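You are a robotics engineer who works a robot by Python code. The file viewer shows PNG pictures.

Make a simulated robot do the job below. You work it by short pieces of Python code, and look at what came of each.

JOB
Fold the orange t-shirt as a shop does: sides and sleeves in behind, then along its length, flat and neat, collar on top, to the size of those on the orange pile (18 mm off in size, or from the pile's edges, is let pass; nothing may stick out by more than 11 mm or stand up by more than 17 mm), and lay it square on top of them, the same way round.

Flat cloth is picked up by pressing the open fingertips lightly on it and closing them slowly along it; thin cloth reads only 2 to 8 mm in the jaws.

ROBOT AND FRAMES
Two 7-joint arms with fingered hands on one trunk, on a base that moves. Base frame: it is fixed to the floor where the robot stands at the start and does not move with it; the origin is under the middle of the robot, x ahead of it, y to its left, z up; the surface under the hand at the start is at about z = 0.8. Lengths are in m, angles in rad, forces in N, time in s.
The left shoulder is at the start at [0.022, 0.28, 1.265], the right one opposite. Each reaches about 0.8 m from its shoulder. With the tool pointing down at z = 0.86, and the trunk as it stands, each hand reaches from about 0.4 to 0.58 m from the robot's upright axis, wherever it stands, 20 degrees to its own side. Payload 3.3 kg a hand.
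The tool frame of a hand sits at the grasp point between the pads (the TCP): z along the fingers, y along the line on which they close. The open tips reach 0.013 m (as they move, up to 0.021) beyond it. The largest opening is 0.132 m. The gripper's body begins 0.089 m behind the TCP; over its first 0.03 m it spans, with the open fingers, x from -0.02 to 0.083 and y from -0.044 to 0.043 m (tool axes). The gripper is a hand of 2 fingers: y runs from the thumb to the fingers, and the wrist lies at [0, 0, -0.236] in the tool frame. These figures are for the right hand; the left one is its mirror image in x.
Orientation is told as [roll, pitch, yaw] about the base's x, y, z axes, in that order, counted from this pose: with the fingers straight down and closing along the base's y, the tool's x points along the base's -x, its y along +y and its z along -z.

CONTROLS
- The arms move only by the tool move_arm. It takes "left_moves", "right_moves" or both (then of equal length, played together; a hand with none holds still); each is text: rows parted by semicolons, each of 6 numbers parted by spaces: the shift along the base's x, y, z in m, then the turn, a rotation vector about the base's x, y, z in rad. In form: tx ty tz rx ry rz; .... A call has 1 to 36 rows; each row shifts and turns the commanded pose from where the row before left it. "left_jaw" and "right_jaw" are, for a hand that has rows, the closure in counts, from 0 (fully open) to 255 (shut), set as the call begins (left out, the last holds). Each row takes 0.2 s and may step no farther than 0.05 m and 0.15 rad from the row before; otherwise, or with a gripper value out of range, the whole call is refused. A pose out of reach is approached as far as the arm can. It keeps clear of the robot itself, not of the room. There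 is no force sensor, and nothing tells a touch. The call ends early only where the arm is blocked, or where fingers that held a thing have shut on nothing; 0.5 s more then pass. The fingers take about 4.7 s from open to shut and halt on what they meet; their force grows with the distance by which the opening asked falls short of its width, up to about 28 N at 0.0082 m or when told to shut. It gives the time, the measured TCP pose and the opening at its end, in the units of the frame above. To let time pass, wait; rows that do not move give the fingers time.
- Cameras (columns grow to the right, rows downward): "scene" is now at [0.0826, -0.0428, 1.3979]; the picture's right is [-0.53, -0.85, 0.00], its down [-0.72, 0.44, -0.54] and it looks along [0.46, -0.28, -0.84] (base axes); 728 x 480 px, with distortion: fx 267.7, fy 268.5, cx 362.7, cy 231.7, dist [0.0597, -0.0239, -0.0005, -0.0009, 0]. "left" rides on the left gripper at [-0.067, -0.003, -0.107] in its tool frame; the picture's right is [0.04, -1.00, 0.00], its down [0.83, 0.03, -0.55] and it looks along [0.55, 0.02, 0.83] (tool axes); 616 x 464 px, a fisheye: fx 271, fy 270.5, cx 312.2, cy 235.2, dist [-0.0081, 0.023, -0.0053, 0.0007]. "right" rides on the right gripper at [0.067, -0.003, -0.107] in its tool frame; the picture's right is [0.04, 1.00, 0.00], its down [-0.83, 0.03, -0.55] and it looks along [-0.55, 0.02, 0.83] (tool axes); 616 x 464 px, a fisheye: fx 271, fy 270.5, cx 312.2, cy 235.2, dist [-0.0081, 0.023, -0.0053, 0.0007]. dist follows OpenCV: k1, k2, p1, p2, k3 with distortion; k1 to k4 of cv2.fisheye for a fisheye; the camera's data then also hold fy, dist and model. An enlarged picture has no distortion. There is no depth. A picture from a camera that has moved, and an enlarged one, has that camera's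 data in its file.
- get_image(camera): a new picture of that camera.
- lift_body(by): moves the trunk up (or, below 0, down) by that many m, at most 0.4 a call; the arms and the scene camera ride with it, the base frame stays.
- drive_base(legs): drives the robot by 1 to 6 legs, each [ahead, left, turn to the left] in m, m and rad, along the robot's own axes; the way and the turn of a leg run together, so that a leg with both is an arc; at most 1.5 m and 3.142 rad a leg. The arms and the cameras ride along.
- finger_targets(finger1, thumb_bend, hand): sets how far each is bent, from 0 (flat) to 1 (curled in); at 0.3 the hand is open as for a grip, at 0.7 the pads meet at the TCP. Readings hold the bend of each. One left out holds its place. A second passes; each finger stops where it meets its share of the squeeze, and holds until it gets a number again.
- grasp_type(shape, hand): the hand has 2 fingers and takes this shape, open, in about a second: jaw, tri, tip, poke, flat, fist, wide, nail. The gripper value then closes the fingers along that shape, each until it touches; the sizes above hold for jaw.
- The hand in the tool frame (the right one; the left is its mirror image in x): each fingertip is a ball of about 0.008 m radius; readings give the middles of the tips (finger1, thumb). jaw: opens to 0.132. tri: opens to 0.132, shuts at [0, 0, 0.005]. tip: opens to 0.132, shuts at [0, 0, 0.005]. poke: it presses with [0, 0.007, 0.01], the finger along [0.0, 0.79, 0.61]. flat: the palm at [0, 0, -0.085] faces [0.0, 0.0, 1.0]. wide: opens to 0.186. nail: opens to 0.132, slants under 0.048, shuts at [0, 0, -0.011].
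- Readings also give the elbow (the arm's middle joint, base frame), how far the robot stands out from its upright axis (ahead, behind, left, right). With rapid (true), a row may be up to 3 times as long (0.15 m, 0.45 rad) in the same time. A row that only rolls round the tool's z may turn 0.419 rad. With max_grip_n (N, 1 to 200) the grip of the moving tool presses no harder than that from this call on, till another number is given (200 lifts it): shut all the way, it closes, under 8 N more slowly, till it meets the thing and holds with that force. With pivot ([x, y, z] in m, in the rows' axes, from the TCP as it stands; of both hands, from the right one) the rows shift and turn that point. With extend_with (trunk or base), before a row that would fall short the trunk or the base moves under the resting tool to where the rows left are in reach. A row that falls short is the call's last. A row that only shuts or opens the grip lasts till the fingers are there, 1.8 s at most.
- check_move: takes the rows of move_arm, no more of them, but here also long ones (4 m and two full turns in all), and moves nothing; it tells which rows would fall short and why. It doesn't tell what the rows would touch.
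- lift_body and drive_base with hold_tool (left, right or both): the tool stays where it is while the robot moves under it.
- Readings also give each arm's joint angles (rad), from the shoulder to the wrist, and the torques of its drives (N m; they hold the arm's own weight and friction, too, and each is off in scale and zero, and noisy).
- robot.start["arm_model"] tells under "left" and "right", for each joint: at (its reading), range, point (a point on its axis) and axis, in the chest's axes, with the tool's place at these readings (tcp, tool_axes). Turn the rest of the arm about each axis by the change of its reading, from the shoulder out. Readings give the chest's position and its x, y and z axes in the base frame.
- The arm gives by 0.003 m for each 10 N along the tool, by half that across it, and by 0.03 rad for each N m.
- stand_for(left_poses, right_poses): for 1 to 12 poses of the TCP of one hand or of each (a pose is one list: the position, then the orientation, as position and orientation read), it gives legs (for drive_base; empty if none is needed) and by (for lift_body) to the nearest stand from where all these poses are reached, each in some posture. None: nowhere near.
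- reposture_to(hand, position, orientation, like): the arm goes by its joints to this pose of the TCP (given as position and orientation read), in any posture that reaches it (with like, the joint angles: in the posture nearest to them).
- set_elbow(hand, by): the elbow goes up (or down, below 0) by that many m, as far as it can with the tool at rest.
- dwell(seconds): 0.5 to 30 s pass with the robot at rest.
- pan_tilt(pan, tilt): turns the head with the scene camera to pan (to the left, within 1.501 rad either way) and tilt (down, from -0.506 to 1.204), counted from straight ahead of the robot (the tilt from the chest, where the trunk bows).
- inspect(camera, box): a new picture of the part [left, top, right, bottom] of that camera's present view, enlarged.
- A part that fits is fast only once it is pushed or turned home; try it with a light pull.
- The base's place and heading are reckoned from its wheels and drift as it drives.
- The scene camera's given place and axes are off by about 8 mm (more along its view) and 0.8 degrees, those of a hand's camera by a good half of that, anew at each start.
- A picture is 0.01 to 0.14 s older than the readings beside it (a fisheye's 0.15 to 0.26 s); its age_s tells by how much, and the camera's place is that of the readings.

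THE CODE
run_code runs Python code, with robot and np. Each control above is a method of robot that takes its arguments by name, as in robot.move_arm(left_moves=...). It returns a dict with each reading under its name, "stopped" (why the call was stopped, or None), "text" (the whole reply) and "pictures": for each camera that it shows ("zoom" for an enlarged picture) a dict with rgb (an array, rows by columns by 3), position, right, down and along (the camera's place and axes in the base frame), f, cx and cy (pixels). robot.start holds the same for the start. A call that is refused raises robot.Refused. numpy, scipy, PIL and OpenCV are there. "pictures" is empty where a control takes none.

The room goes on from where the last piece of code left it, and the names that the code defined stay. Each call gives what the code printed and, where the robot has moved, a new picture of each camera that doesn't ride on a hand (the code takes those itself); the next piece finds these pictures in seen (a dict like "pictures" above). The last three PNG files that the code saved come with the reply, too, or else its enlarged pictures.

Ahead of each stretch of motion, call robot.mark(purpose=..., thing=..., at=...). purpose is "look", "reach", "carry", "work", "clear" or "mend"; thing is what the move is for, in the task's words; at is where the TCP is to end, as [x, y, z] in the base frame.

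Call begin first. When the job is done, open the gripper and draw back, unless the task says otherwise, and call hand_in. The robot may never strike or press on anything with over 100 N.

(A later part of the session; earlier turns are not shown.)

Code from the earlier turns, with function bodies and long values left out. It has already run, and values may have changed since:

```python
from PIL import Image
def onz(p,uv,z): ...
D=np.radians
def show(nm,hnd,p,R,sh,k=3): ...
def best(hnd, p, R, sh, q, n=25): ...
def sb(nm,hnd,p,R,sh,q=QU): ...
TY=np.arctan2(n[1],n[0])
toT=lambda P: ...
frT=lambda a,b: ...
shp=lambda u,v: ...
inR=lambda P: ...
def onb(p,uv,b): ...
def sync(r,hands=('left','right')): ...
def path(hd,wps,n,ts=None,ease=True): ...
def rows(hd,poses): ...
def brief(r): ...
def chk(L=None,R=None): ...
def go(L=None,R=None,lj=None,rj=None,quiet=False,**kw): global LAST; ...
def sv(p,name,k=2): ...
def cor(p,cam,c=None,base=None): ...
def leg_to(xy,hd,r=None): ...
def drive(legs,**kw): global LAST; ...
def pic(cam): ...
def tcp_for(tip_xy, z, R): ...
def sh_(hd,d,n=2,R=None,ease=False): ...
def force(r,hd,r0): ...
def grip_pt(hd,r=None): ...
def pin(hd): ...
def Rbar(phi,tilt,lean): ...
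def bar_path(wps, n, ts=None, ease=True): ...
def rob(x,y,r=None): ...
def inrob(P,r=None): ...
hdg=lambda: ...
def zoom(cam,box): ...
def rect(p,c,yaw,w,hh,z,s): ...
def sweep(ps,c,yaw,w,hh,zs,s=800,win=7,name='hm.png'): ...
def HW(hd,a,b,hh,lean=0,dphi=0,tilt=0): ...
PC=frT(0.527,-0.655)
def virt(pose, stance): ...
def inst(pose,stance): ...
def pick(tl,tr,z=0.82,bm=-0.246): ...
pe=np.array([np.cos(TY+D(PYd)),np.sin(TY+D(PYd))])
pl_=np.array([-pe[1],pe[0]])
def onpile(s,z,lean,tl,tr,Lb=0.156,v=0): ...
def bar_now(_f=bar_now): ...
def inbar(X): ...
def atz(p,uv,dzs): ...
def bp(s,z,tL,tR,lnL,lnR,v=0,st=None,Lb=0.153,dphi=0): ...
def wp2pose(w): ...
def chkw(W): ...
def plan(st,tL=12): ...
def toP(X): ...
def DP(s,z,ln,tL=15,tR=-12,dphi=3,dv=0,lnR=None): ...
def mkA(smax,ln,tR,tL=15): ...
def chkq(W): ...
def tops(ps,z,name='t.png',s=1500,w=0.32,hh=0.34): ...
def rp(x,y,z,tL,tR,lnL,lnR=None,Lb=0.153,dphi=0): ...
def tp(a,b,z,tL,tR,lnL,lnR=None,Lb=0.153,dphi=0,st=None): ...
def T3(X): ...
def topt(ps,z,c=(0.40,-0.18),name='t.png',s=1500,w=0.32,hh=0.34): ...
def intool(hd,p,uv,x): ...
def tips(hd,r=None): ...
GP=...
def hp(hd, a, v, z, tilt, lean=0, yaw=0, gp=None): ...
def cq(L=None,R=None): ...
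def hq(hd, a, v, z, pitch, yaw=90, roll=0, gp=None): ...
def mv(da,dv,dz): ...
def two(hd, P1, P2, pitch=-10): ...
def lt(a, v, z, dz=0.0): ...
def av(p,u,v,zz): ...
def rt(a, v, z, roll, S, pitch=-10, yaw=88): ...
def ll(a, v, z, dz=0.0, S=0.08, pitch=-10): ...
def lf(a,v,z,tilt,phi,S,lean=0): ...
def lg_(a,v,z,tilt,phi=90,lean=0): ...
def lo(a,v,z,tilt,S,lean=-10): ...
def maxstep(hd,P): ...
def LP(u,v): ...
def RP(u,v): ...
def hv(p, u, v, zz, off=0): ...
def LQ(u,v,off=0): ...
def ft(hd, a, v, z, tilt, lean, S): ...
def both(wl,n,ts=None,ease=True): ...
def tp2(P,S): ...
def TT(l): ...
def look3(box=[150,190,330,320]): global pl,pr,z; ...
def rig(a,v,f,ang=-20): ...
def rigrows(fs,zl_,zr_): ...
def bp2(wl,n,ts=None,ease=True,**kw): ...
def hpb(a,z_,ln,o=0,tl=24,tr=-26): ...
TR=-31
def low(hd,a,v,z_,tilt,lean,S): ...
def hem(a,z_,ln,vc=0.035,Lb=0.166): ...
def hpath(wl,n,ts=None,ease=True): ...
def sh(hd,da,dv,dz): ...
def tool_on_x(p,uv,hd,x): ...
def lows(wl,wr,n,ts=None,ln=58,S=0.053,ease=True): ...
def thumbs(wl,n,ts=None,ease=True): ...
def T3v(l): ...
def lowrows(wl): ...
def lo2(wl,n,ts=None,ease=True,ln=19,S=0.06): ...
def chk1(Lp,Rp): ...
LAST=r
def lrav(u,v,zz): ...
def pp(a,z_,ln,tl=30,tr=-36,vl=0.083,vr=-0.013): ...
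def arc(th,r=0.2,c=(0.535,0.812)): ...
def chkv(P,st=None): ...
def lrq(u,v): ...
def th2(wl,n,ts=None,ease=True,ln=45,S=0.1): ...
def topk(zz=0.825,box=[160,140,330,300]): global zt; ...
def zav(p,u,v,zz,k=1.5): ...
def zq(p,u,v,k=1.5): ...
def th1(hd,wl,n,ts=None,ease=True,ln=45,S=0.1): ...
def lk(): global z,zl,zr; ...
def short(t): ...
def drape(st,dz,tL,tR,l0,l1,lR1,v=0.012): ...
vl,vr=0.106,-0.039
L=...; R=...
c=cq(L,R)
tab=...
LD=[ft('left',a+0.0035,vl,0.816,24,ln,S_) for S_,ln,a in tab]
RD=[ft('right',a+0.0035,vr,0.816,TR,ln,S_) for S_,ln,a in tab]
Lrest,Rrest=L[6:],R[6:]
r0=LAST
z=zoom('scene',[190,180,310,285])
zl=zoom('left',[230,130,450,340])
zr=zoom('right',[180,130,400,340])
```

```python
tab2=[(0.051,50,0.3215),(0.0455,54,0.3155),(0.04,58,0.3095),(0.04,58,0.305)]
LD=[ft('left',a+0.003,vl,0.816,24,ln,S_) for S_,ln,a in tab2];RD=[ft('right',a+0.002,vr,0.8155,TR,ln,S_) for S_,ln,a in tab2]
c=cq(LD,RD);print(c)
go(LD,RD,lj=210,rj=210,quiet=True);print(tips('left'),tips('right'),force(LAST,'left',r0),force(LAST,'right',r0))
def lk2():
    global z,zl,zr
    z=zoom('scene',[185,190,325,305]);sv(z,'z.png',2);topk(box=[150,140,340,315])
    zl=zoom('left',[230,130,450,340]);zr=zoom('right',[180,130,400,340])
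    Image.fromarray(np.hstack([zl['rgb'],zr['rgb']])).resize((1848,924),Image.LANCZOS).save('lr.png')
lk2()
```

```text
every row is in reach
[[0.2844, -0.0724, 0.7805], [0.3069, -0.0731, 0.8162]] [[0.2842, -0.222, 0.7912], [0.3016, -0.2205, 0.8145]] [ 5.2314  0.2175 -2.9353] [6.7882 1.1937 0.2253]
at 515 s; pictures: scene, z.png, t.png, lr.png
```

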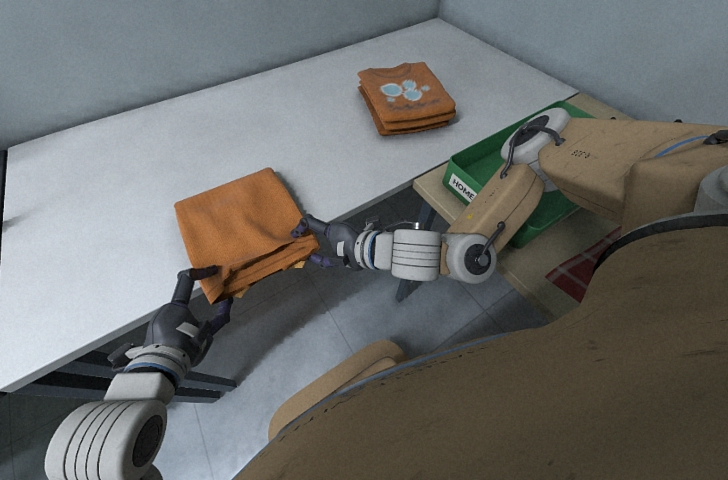

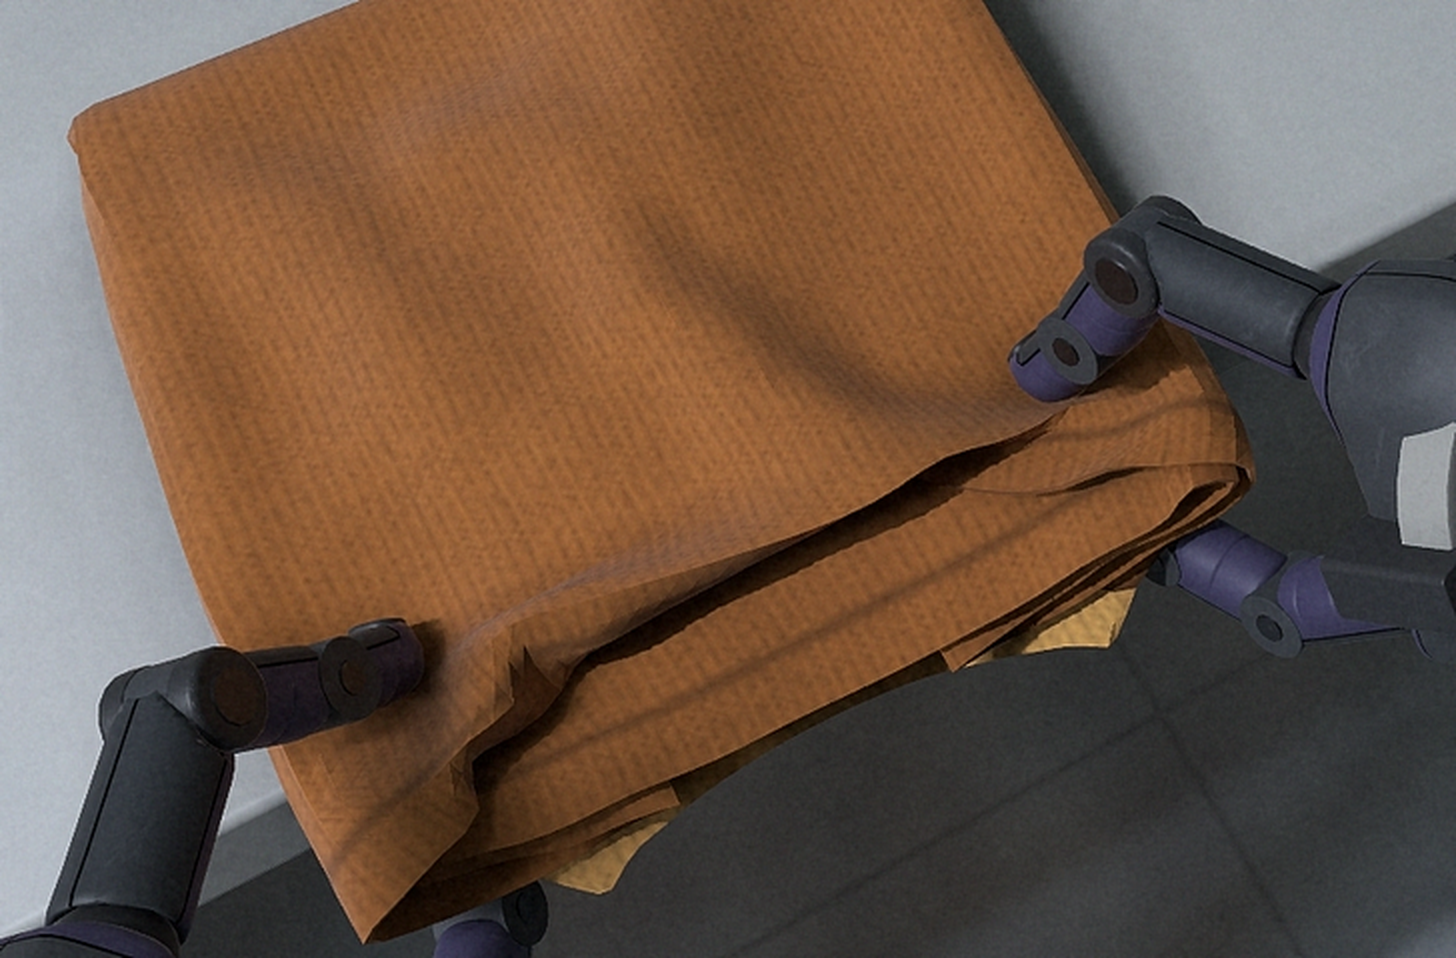

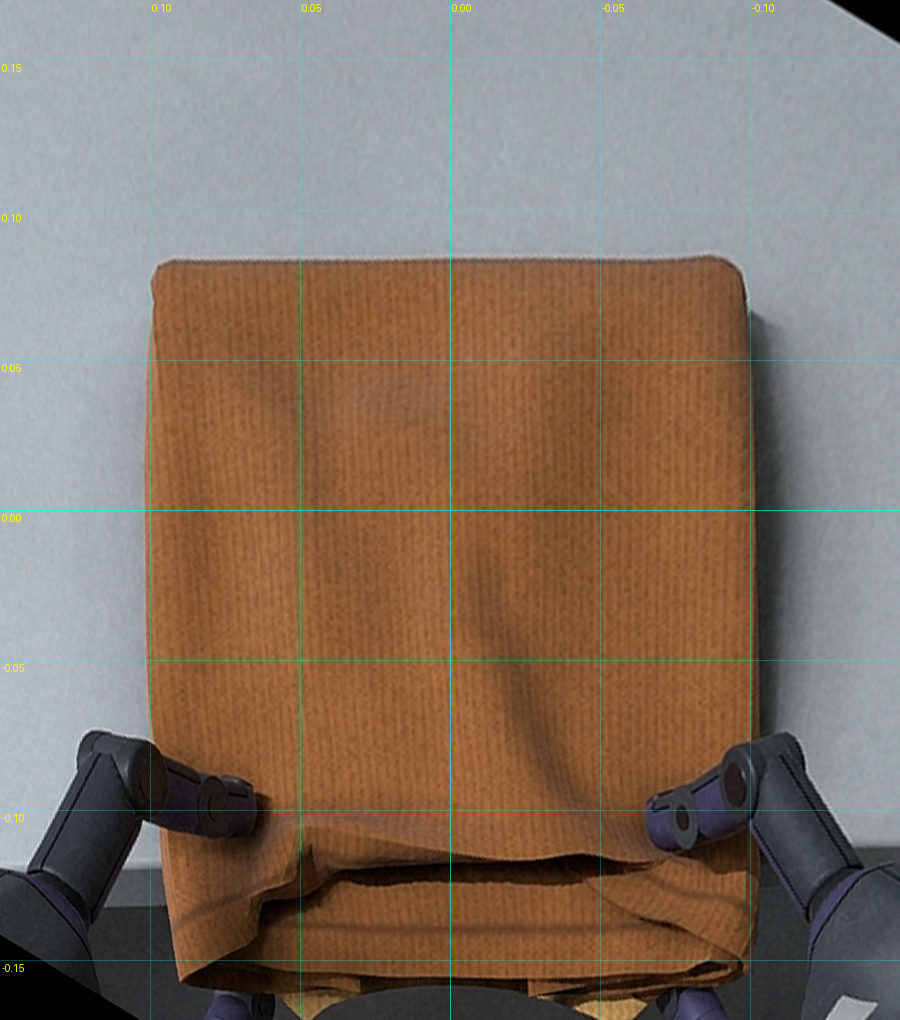

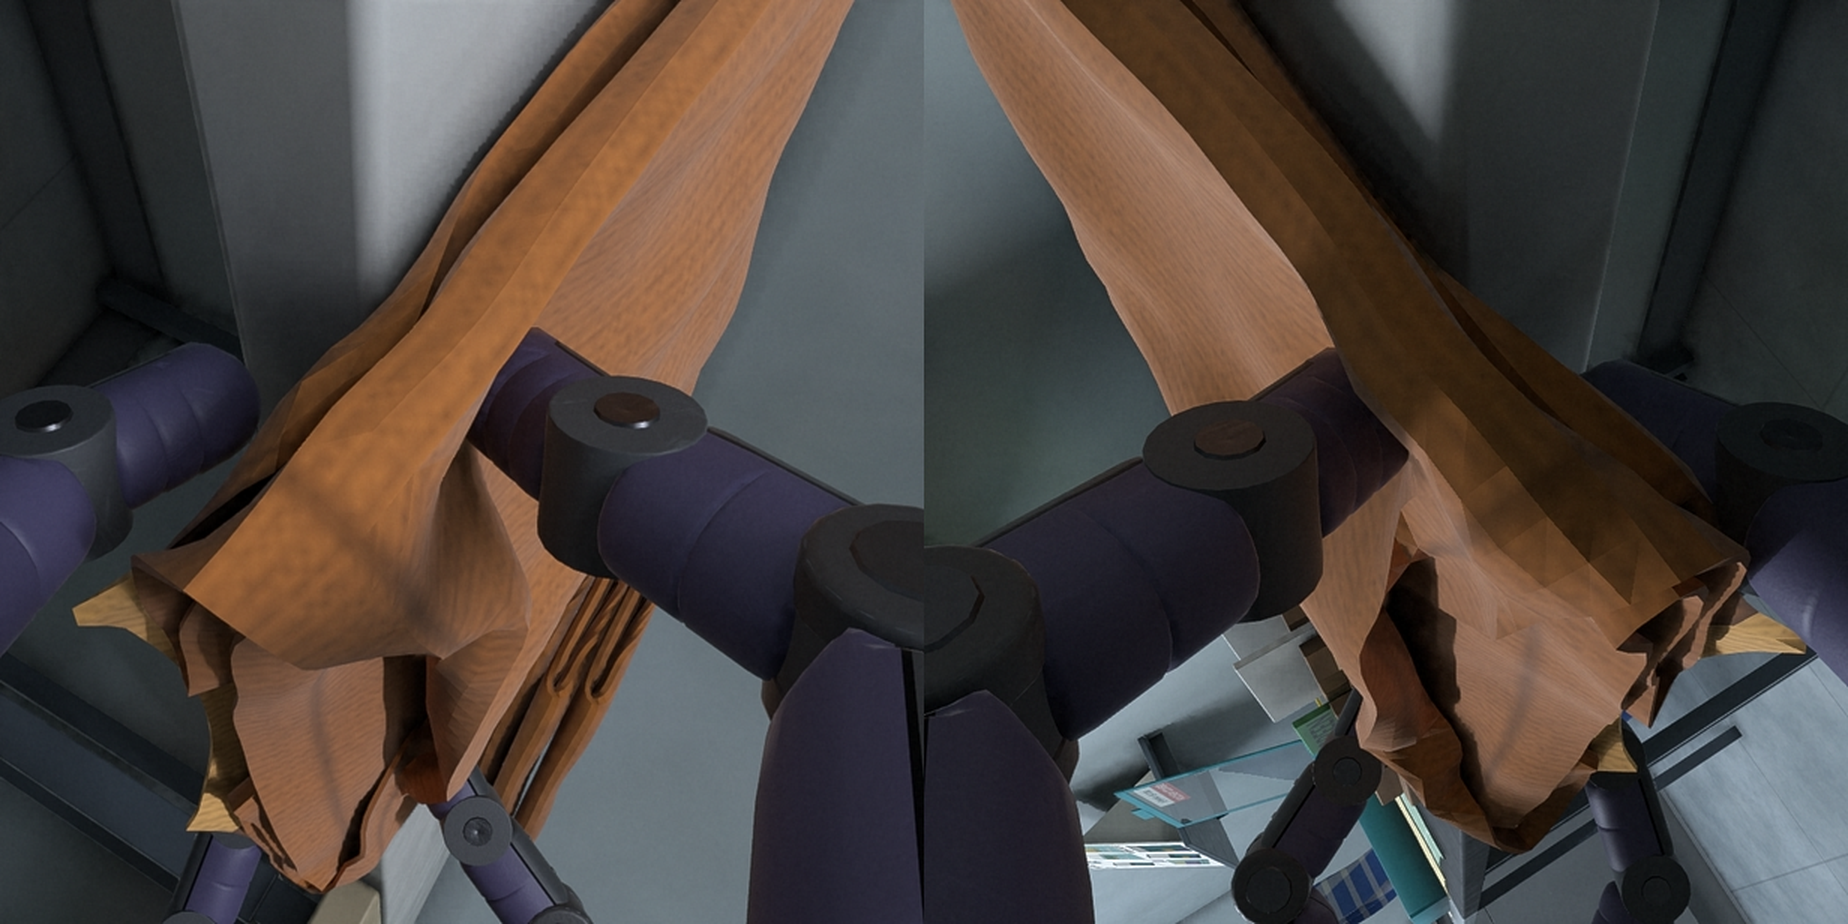

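```python
LD=[ft('left',a,vl,z_,24,58,S_) for a,z_,S_ in ((0.3075,0.8165,0.035),(0.307,0.8175,0.031),(0.3065,0.8185,0.029),(0.3065,0.8195,0.028),(0.3065,0.821,0.028),(0.3065,0.823,0.028),(0.307,0.827,0.028))]
RD=[ft('right',a-0.001,vr,z_,TR,58,S_) for a,z_,S_ in ((0.3075,0.8165,0.035),(0.307,0.8175,0.031),(0.3065,0.8185,0.029),(0.3065,0.8195,0.028),(0.3065,0.821,0.028),(0.3065,0.823,0.028),(0.307,0.827,0.028))]
c=cq(LD,RD);print(c)
go(LD,RD,lj=255,rj=255);print(tips('left'),tips('right'))
lk2()
```

```text
every row is in reach
t 517.0 stopped None base [-0.1456, -0.0995, -0.405] chest [-0.1341, -0.1052, 1.1155]
  left [0.2403, -0.1793, 0.8156] T [ 0.2915 -0.0702] err [-0.0032  0.0033 -0.0019] 0.003 gap 0.002 
     q [0.337, 0.51, -1.3, 2.33, 0.887, -1.025, -2.875] tau [8.04, -0.09, 5.62, 4.28, 0.41, 1.33, 0.05] 
     tips [[-0.0001, 0.0123, 0.0069], [-0.0004, -0.009, 0.0049]] [0.67, 0.7]
  right [0.1797, -0.3194, 0.8168] T [ 0.2909 -0.2229] err [-0.0042  0.0004 -0.0006] 0.005 gap 0.014 
     q [1.08, 0.648, -2.124, 2.313, 0.956, -0.951, -2.192] tau [8.31, 1.04, 3.73, 3.75, 0.55, 0.46, 0.0] 
     tips [[0.0006, 0.004, 0.0005], [-0.0008, -0.0144, 0.003]] [0.73, 0.65]
[[0.2903, -0.0729, 0.8018], [0.3002, -0.0719, 0.8208]] [[0.2894, -0.2231, 0.813], [0.3004, -0.2206, 0.8279]]
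at 519 s; pictures: scene, z.png, t.png, lr.png
```

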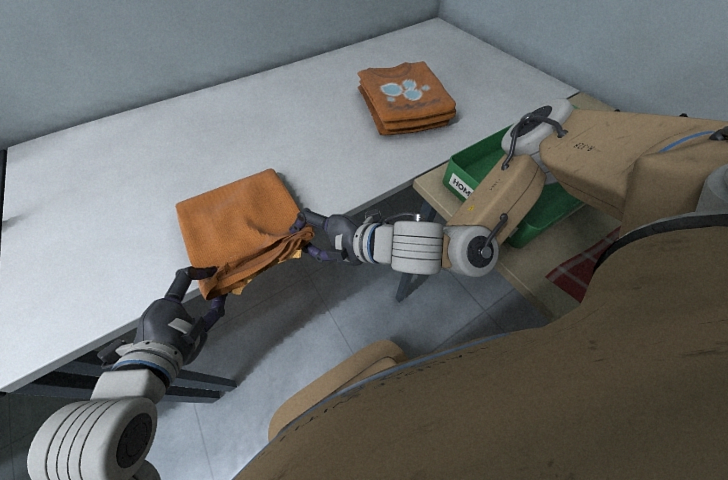

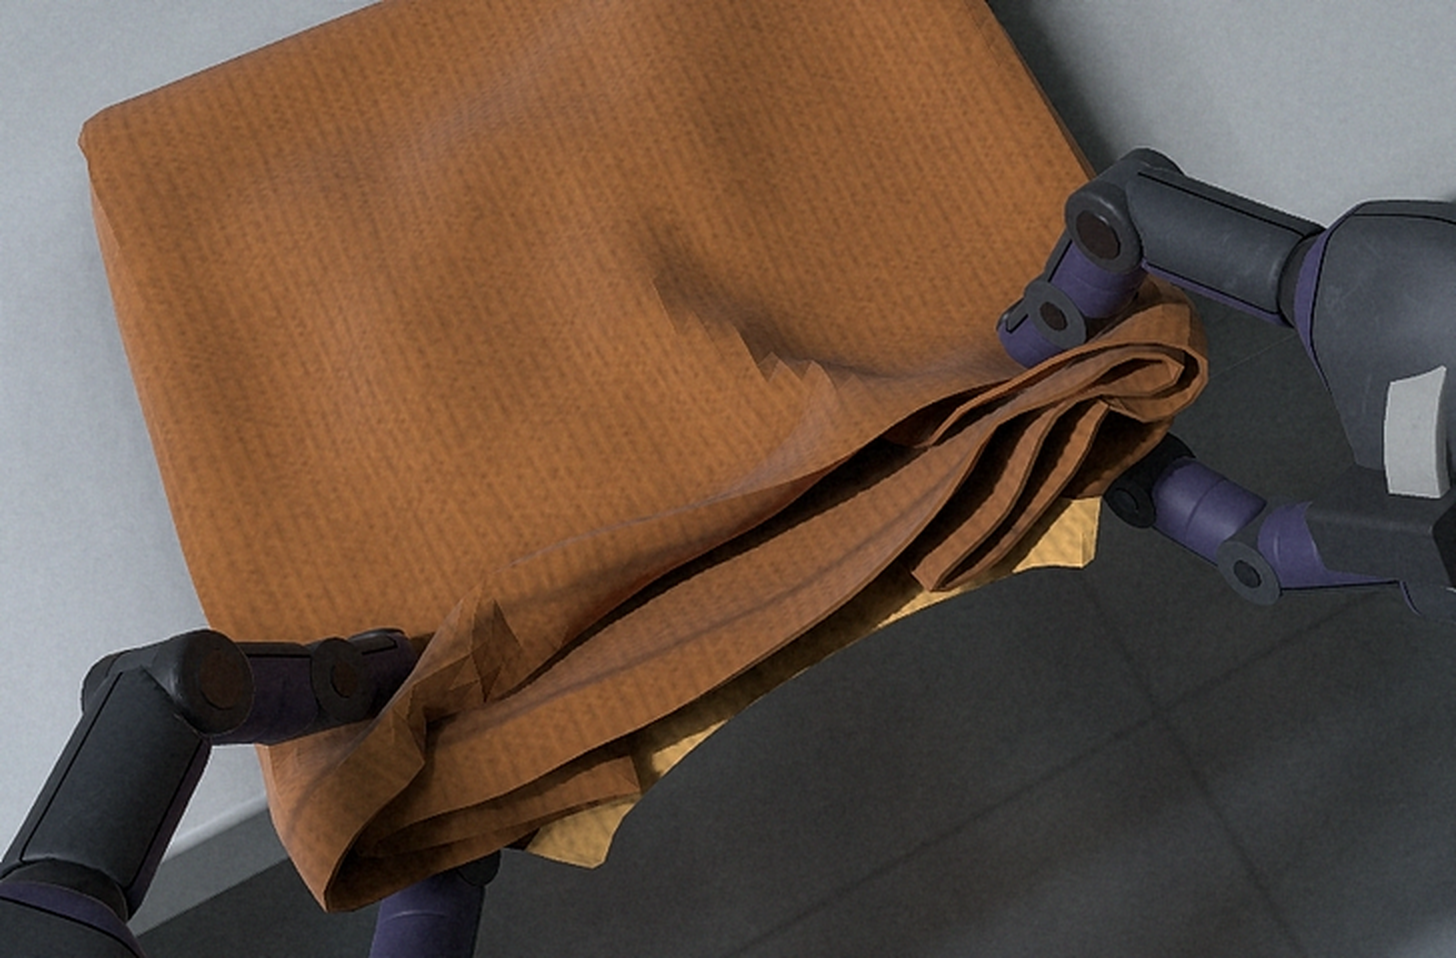

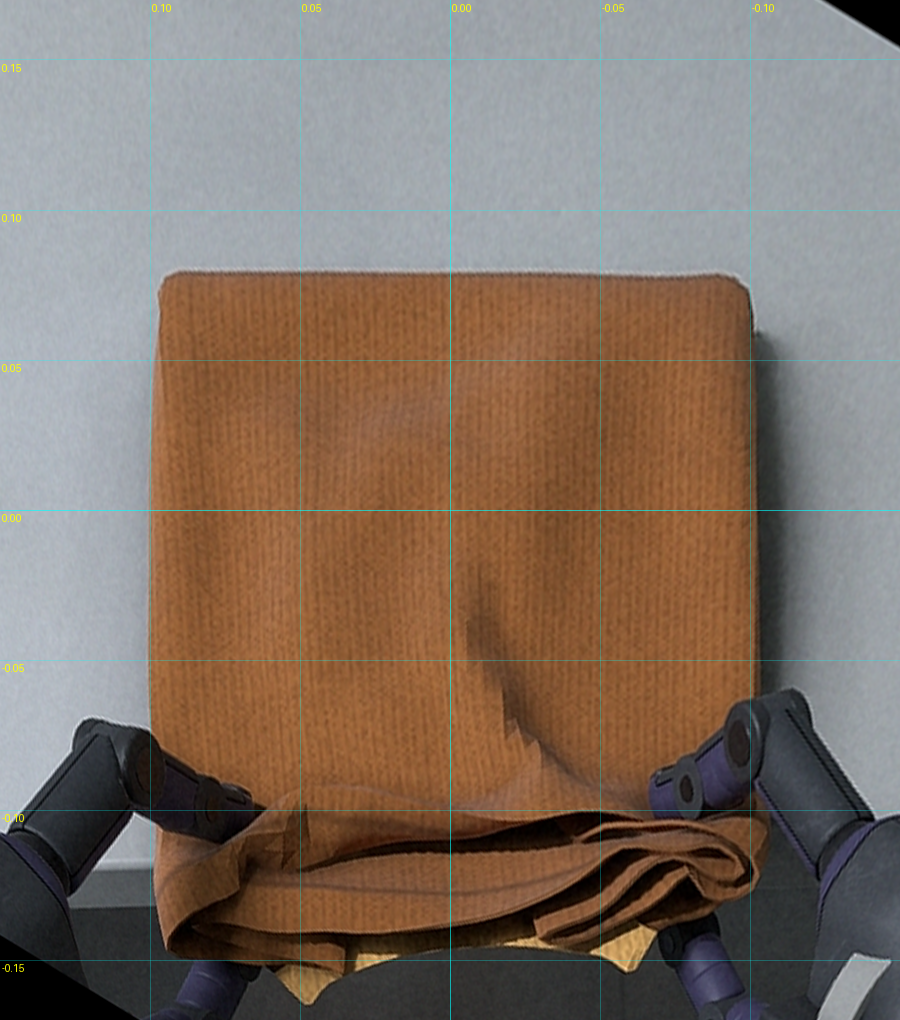

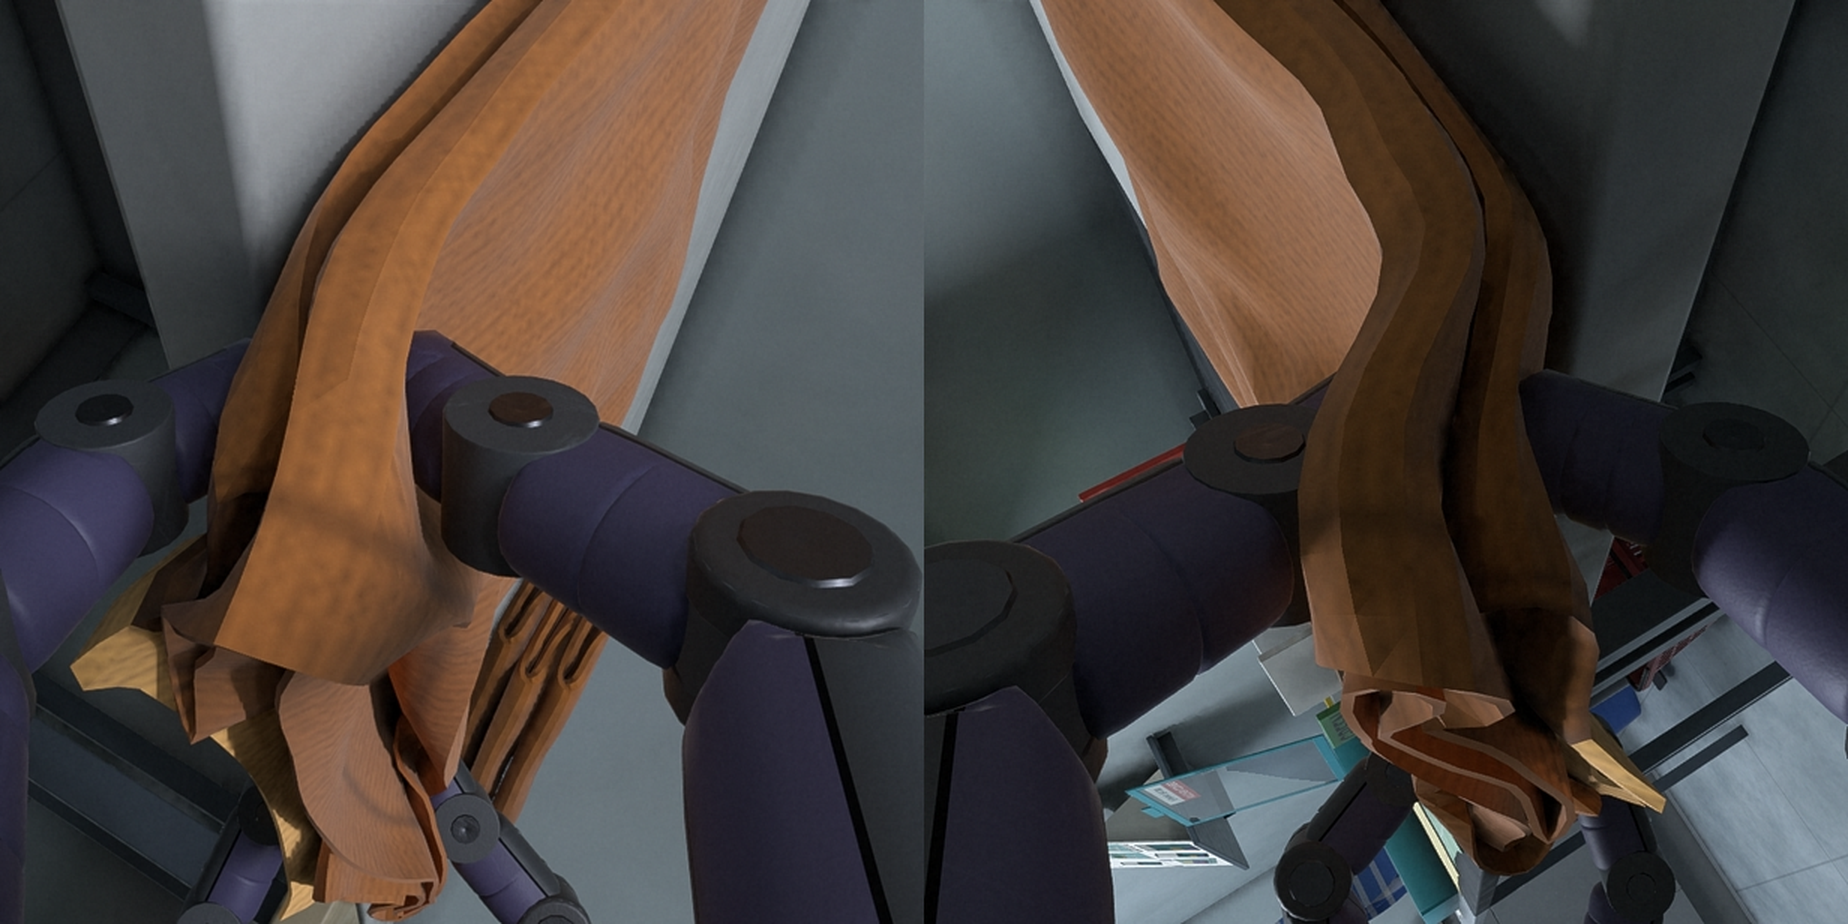

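```python
zs=zoom('scene',[380,160,470,320]);sv(zs,'z.png',2)
ps=seen['scene'];print(zs['rgb'].shape)
print('foot',T3(np.ravel(onz(ps,(400,300),0.0))),'corner',[np.round(T3(np.ravel(onz(ps,(414,181),zz))),3) for zz in (0.72,0.75,0.78)])
print('table right front corner',T3(np.ravel(onz(ps,(580,91),0.8005))),'far corner',T3(np.ravel(onz(ps,(440,18),0.8005))))
zp=zoom('scene',[345,50,470,145]);sv(zp,'zp.png',2)
print(pe,pl_,T3(np.r_[PC,0]))
```

```text
(479, 728, 3)
foot [ 0.2621 -0.5623  0.    ] corner [array([ 0.353, -0.57 ,  0.72 ]), array([ 0.333, -0.548,  0.75 ]), array([ 0.313, -0.527,  0.78 ])]
table right front corner [ 0.3236 -1.125   0.8005] far corner [ 0.9197 -1.1109  0.8005]
[ 0.764  -0.6452] [0.6452 0.764 ] [ 0.527 -0.655  0.   ]
at 520 s; pictures: z.png, zp.png
```

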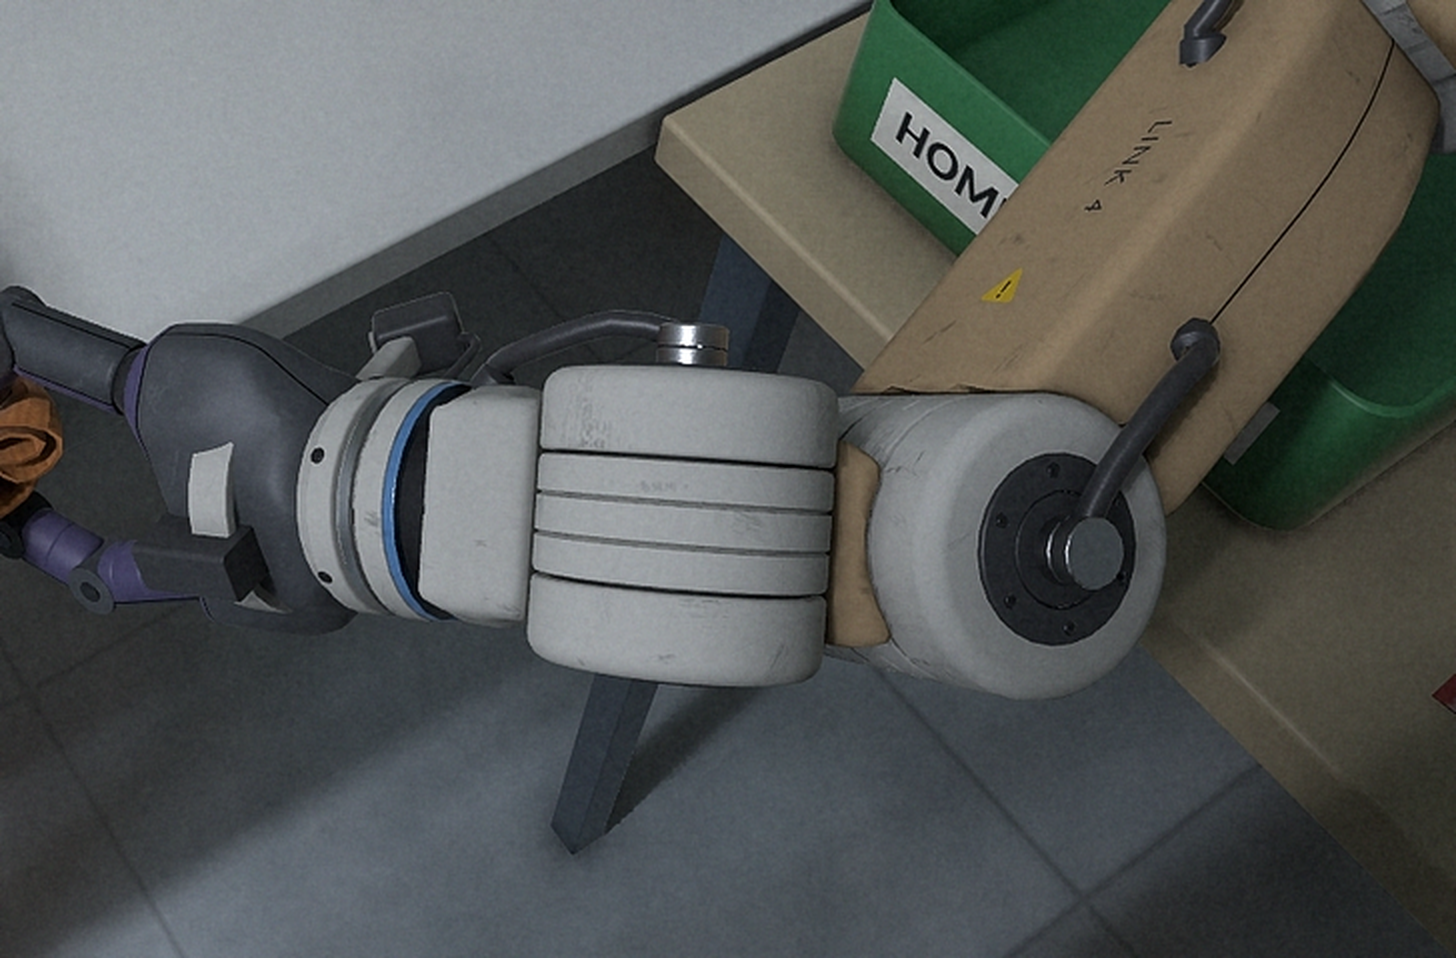

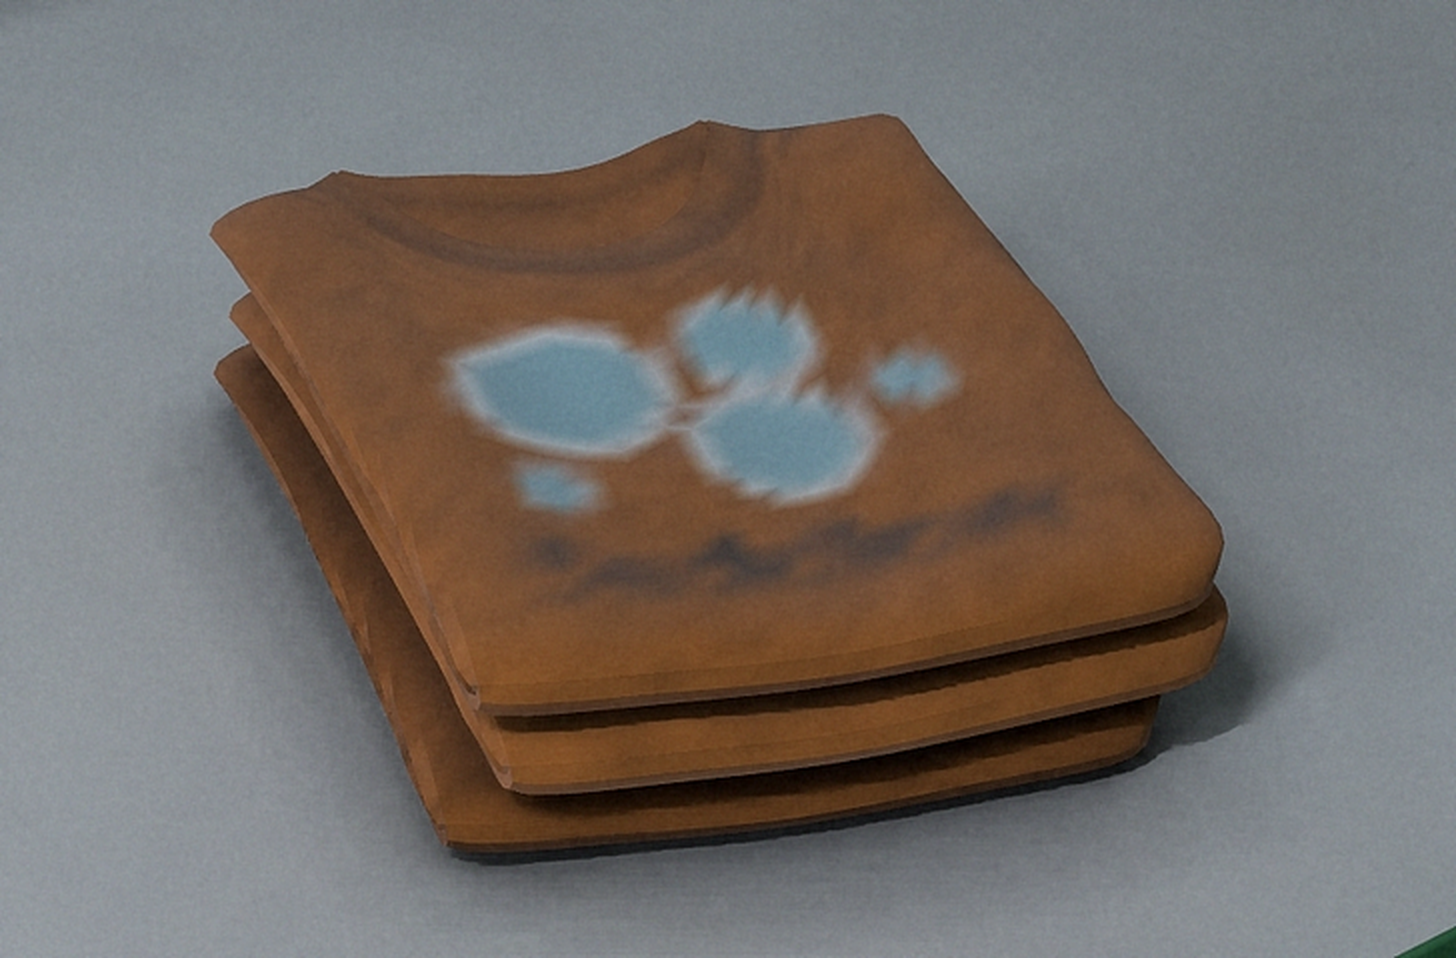

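```python
GP['left']=np.array([0,0.0016,0.006]);GP['right']=np.array([0,-0.004,0.003])
b0=bar_now();print(np.round(b0,3),T3(np.array(b0[:3])))
ST=(0.155,-0.212,-37)
bc=-0.1465
W=[tp(0.305,bc,0.865,24,-31,54,Lb=0.145),tp(0.345,bc,0.945,24,-30,42,Lb=0.145),tp(0.405,bc,1.003,25,-28,28,Lb=0.145),tp(0.415,bc-0.01,1.055,25,-27,20,Lb=0.145)]
Wc=bp(-0.145,1.078,26,-25,18,18,0.015,ST,0.145);print(np.round(Wc,3),T3(np.array(Wc[:3])))
L,R=bar_path(W,16,[0.2,0.5,0.8,1])
c=cq(L,R);print(c,maxstep('left',L),maxstep('right',R))
print(short(chkq(W+[Wc])))
```

```text
[   0.217   -0.253    0.816 -113.285    0.146   23.913  -31.087   58.024
   57.967] [ 0.2994 -0.1472  0.8164]
[  0.177  -0.418   1.078 -93.205   0.145  26.    -25.     18.     18.   ] [ 0.3276 -0.3144  1.078 ]
left hand would fall short: row 2, 3, 4, 5, 7, 8, 9, 10, 11, 12, 13, 14, 15, 16 (row 2: the arm would meet the robot's body; short by 0.012 m and 0.017 rad; another postu [0.024 0.063] [0.024 0.064]
l r1, 2, 3, 4, 5 the arm would meet the 0.041/0.052
at 520 s; pictures: scene
```

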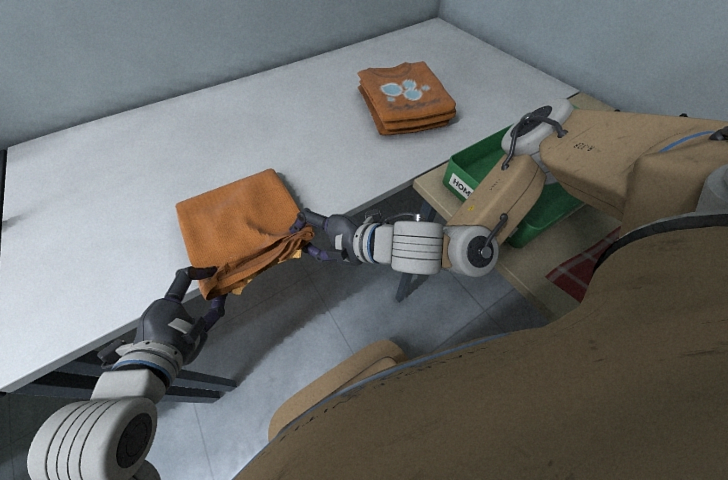

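```python
print(LAST['left_elbow'],LAST['right_elbow'],T3(np.array(LAST['left_elbow'])),T3(np.array(LAST['right_elbow'])))
def tryW(W,n,ts):
    L,R=bar_path(W,n,ts);t=robot.check_move(left_moves=rows('left',L),right_moves=rows('right',R))['text']
    return short(' | '.join(l[:260] for l in t.split('\n') if 'fingertips' not in l))
for l1,l2,tl in ((45,35,24),(40,30,24),(54,42,30),(48,38,32),(50,40,16)):
    W=[tp(0.312,bc,0.86,tl,-31,l1,Lb=0.145),tp(0.355,bc,0.945,tl,-30,l2,Lb=0.145),tp(0.415,bc,1.003,tl,-28,26,Lb=0.145),tp(0.425,bc-0.01,1.055,26,-27,20,Lb=0.145),Wc]
    print(l1,l2,tl,tryW(W,26,[0.16,0.36,0.56,0.7,1]))
```

```text
[0.114, 0.222, 0.861] [-0.102, -0.593, 0.975] [0.0174 0.249  0.861 ] [ 0.1397 -0.5853  0.975 ]
45 35 24 l r3, 4, 5, 6, 7, 8, 9, 10, 11, 12, 24, 25, 26 the arm can't take tha 0.005/0.035
40 30 24 l r3, 4, 5, 6, 7, 8, 9, 10, 11, 24, 25, 26 the arm can't take tha 0.008/0.052
54 42 30 every row is in reach
48 38 32 every row is in reach
50 40 16 l r2, 3, 4, 5, 6, 7, 8, 11, 12, 13, 14, 15, 16, 17, 24, 25, 26 the arm can't take tha 0.007/0.035
at 520 s; pictures: scene
```

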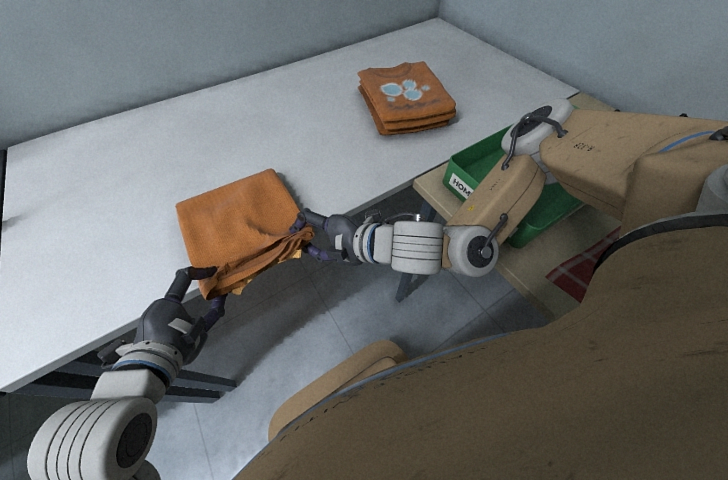

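```python
Wc=bp(-0.145,1.078,30,-25,18,18,0.015,ST,0.145)
W=[tp(0.312,bc,0.86,31,-31,50,Lb=0.145),tp(0.355,bc,0.945,32,-30,40,Lb=0.145),tp(0.415,bc,1.003,31,-28,27,Lb=0.145),tp(0.42,bc-0.015,1.057,30,-27,20,Lb=0.145),Wc]
L,R=bar_path(W,28,[0.15,0.34,0.54,0.69,1])
Wd=drape(ST,0,30,-22,18,18,25,0.015)
Ps=[wp2pose(w) for w in Wd]
t=robot.check_move(left_moves=rows('left',L+[p[0] for p in Ps]),right_moves=rows('right',R+[p[1] for p in Ps]))['text']
c=' | '.join(l[:260] for l in t.split('\n') if 'fingertips' not in l);print(c,maxstep('left',L),maxstep('right',R))
if 'every row' in c:
    robot.mark(purpose='carry',thing='folded orange t-shirt to the orange pile',at=[float(x) for x in wp2pose(bp(0.06,0.905,30,-22,18,25,0.015,None,0.145))[1][0]])
    go(L,R)
    look3([170,40,520,380])
```

```text
every row is in reach [0.026 0.053] [0.022 0.053]
t 527.0 stopped None base [-0.1456, -0.0995, -0.405] chest [-0.1334, -0.1072, 1.1169]
  left [0.1784, -0.3406, 1.0832] T [ 0.2981 -0.2429] err [-0.0031  0.0019 -0.0002] 0.006 gap 0.0012 
     q [2.353, -0.093, -1.508, 1.543, -1.22, 0.206, 0.51] tau [11.52, 4.29, 6.08, -3.46, 0.35, -0.22, 0.03] 
     tips [[0.0003, 0.0108, 0.0067], [0.0001, -0.0078, 0.0055]] [0.68, 0.7]
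  right [0.1647, -0.4917, 1.0788] T [ 0.345  -0.3872] err [-0.0039 -0.0004 -0.0005] 0.004 gap 0.012 
     q [2.552, 0.712, -2.182, 1.566, -1.018, 0.913, -0.909] tau [11.05, -4.58, 4.36, -2.45, 0.57, -0.05, -0.03] 
     tips [[-0.0005, 0.0046, 0.0017], [-0.0001, -0.0137, 0.0033]] [0.72, 0.66]
at 528 s; pictures: scene, lr.png, z.png
```

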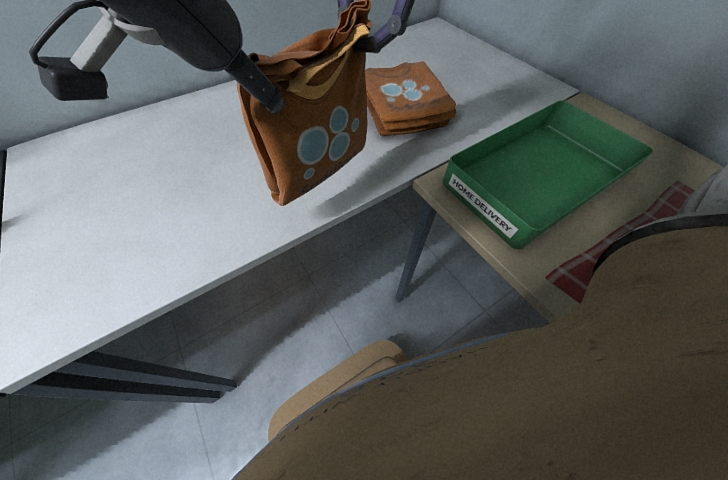

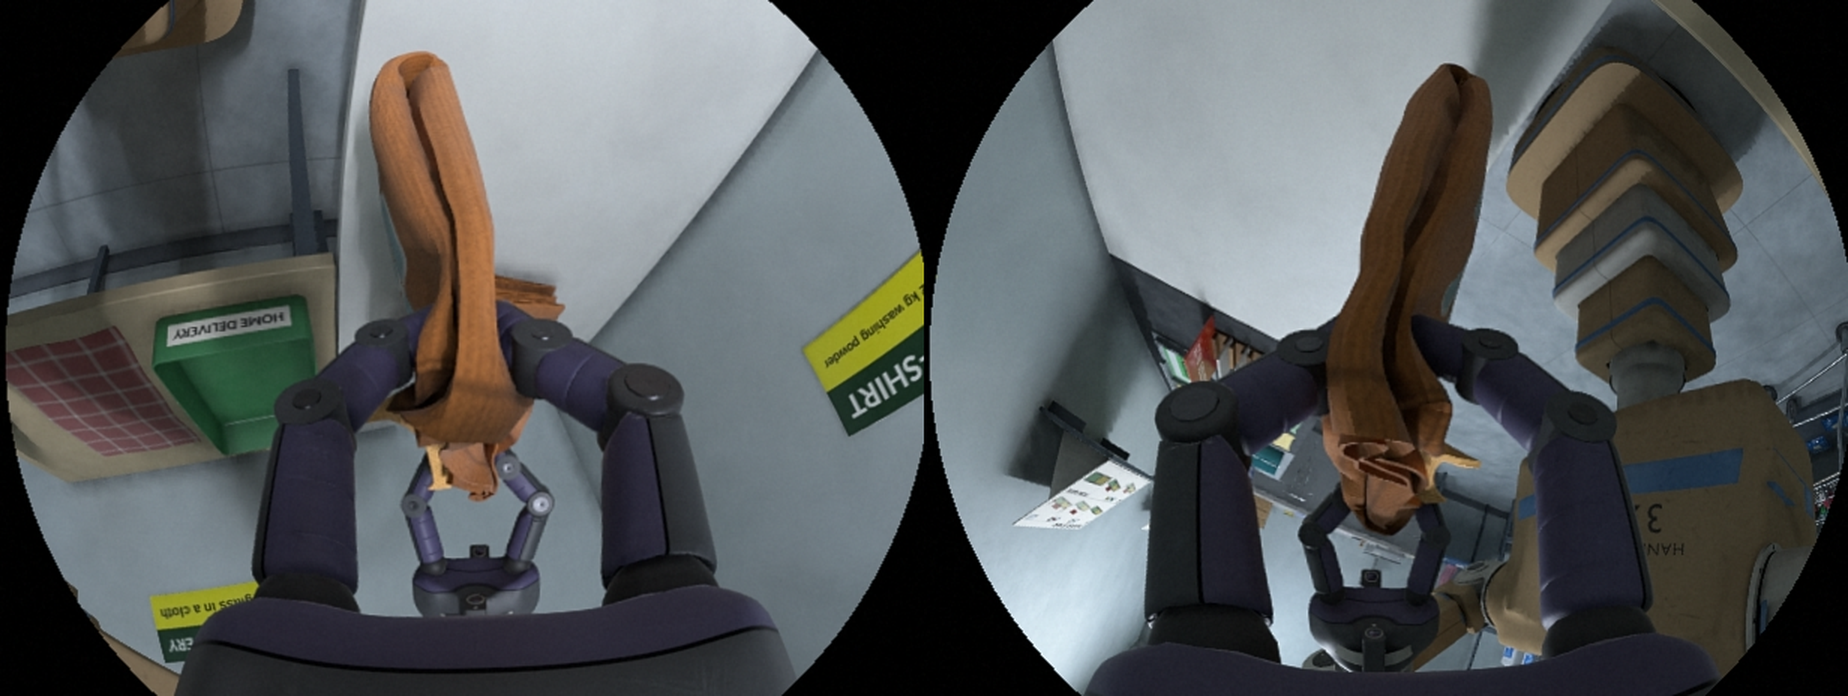

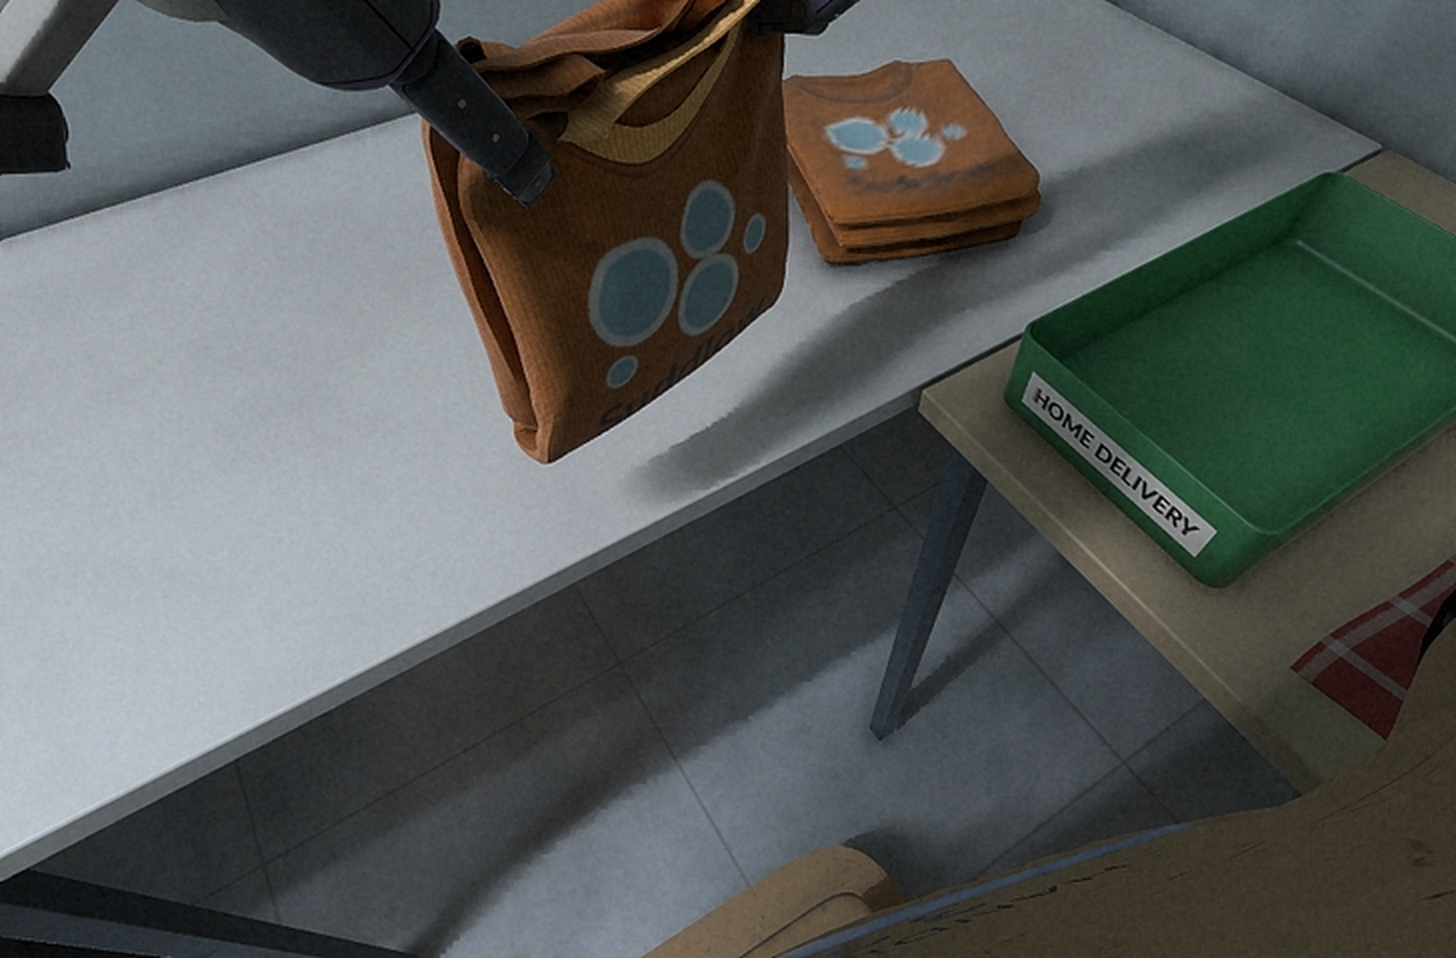

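```python
lg=leg_to(frT(ST[0],ST[1]),TY+D(ST[2]));print(lg)
r=drive([lg])
look3([170,40,520,380])
```

```text
[0.26134100569629065, 0.01966302477426299, -0.6453717388161198]
t 530.4 stopped None base [0.0583, -0.2537, -1.053] chest [0.0612, -0.2682, 1.1169]
  left [0.1678, -0.6429, 1.0832] T [ 0.4073 -0.5249] err [0. 0. 0.] 0.000 gap 0.0016 
     q [2.353, -0.093, -1.508, 1.541, -1.22, 0.206, 0.511] tau [11.42, 3.76, 5.9, -3.26, 0.39, -0.35, 0.05] 
     tips [[0.0003, 0.0108, 0.0067], [0.0002, -0.0082, 0.0038]] [0.68, 0.7]
  right [0.0652, -0.7543, 1.0787] T [ 0.3569 -0.6677] err [0. 0. 0.] 0.000 gap 0.012 
     q [2.552, 0.712, -2.182, 1.566, -1.018, 0.913, -0.909] tau [11.06, -4.72, 4.47, -2.56, 0.53, -0.01, 0.04] 
     tips [[-0.0005, 0.0046, 0.0017], [-0.0001, -0.0137, 0.0033]] [0.72, 0.66]
base T [ 0.1535 -0.2103] -37.15058827329439
at 531 s; pictures: scene, lr.png, z.png
```

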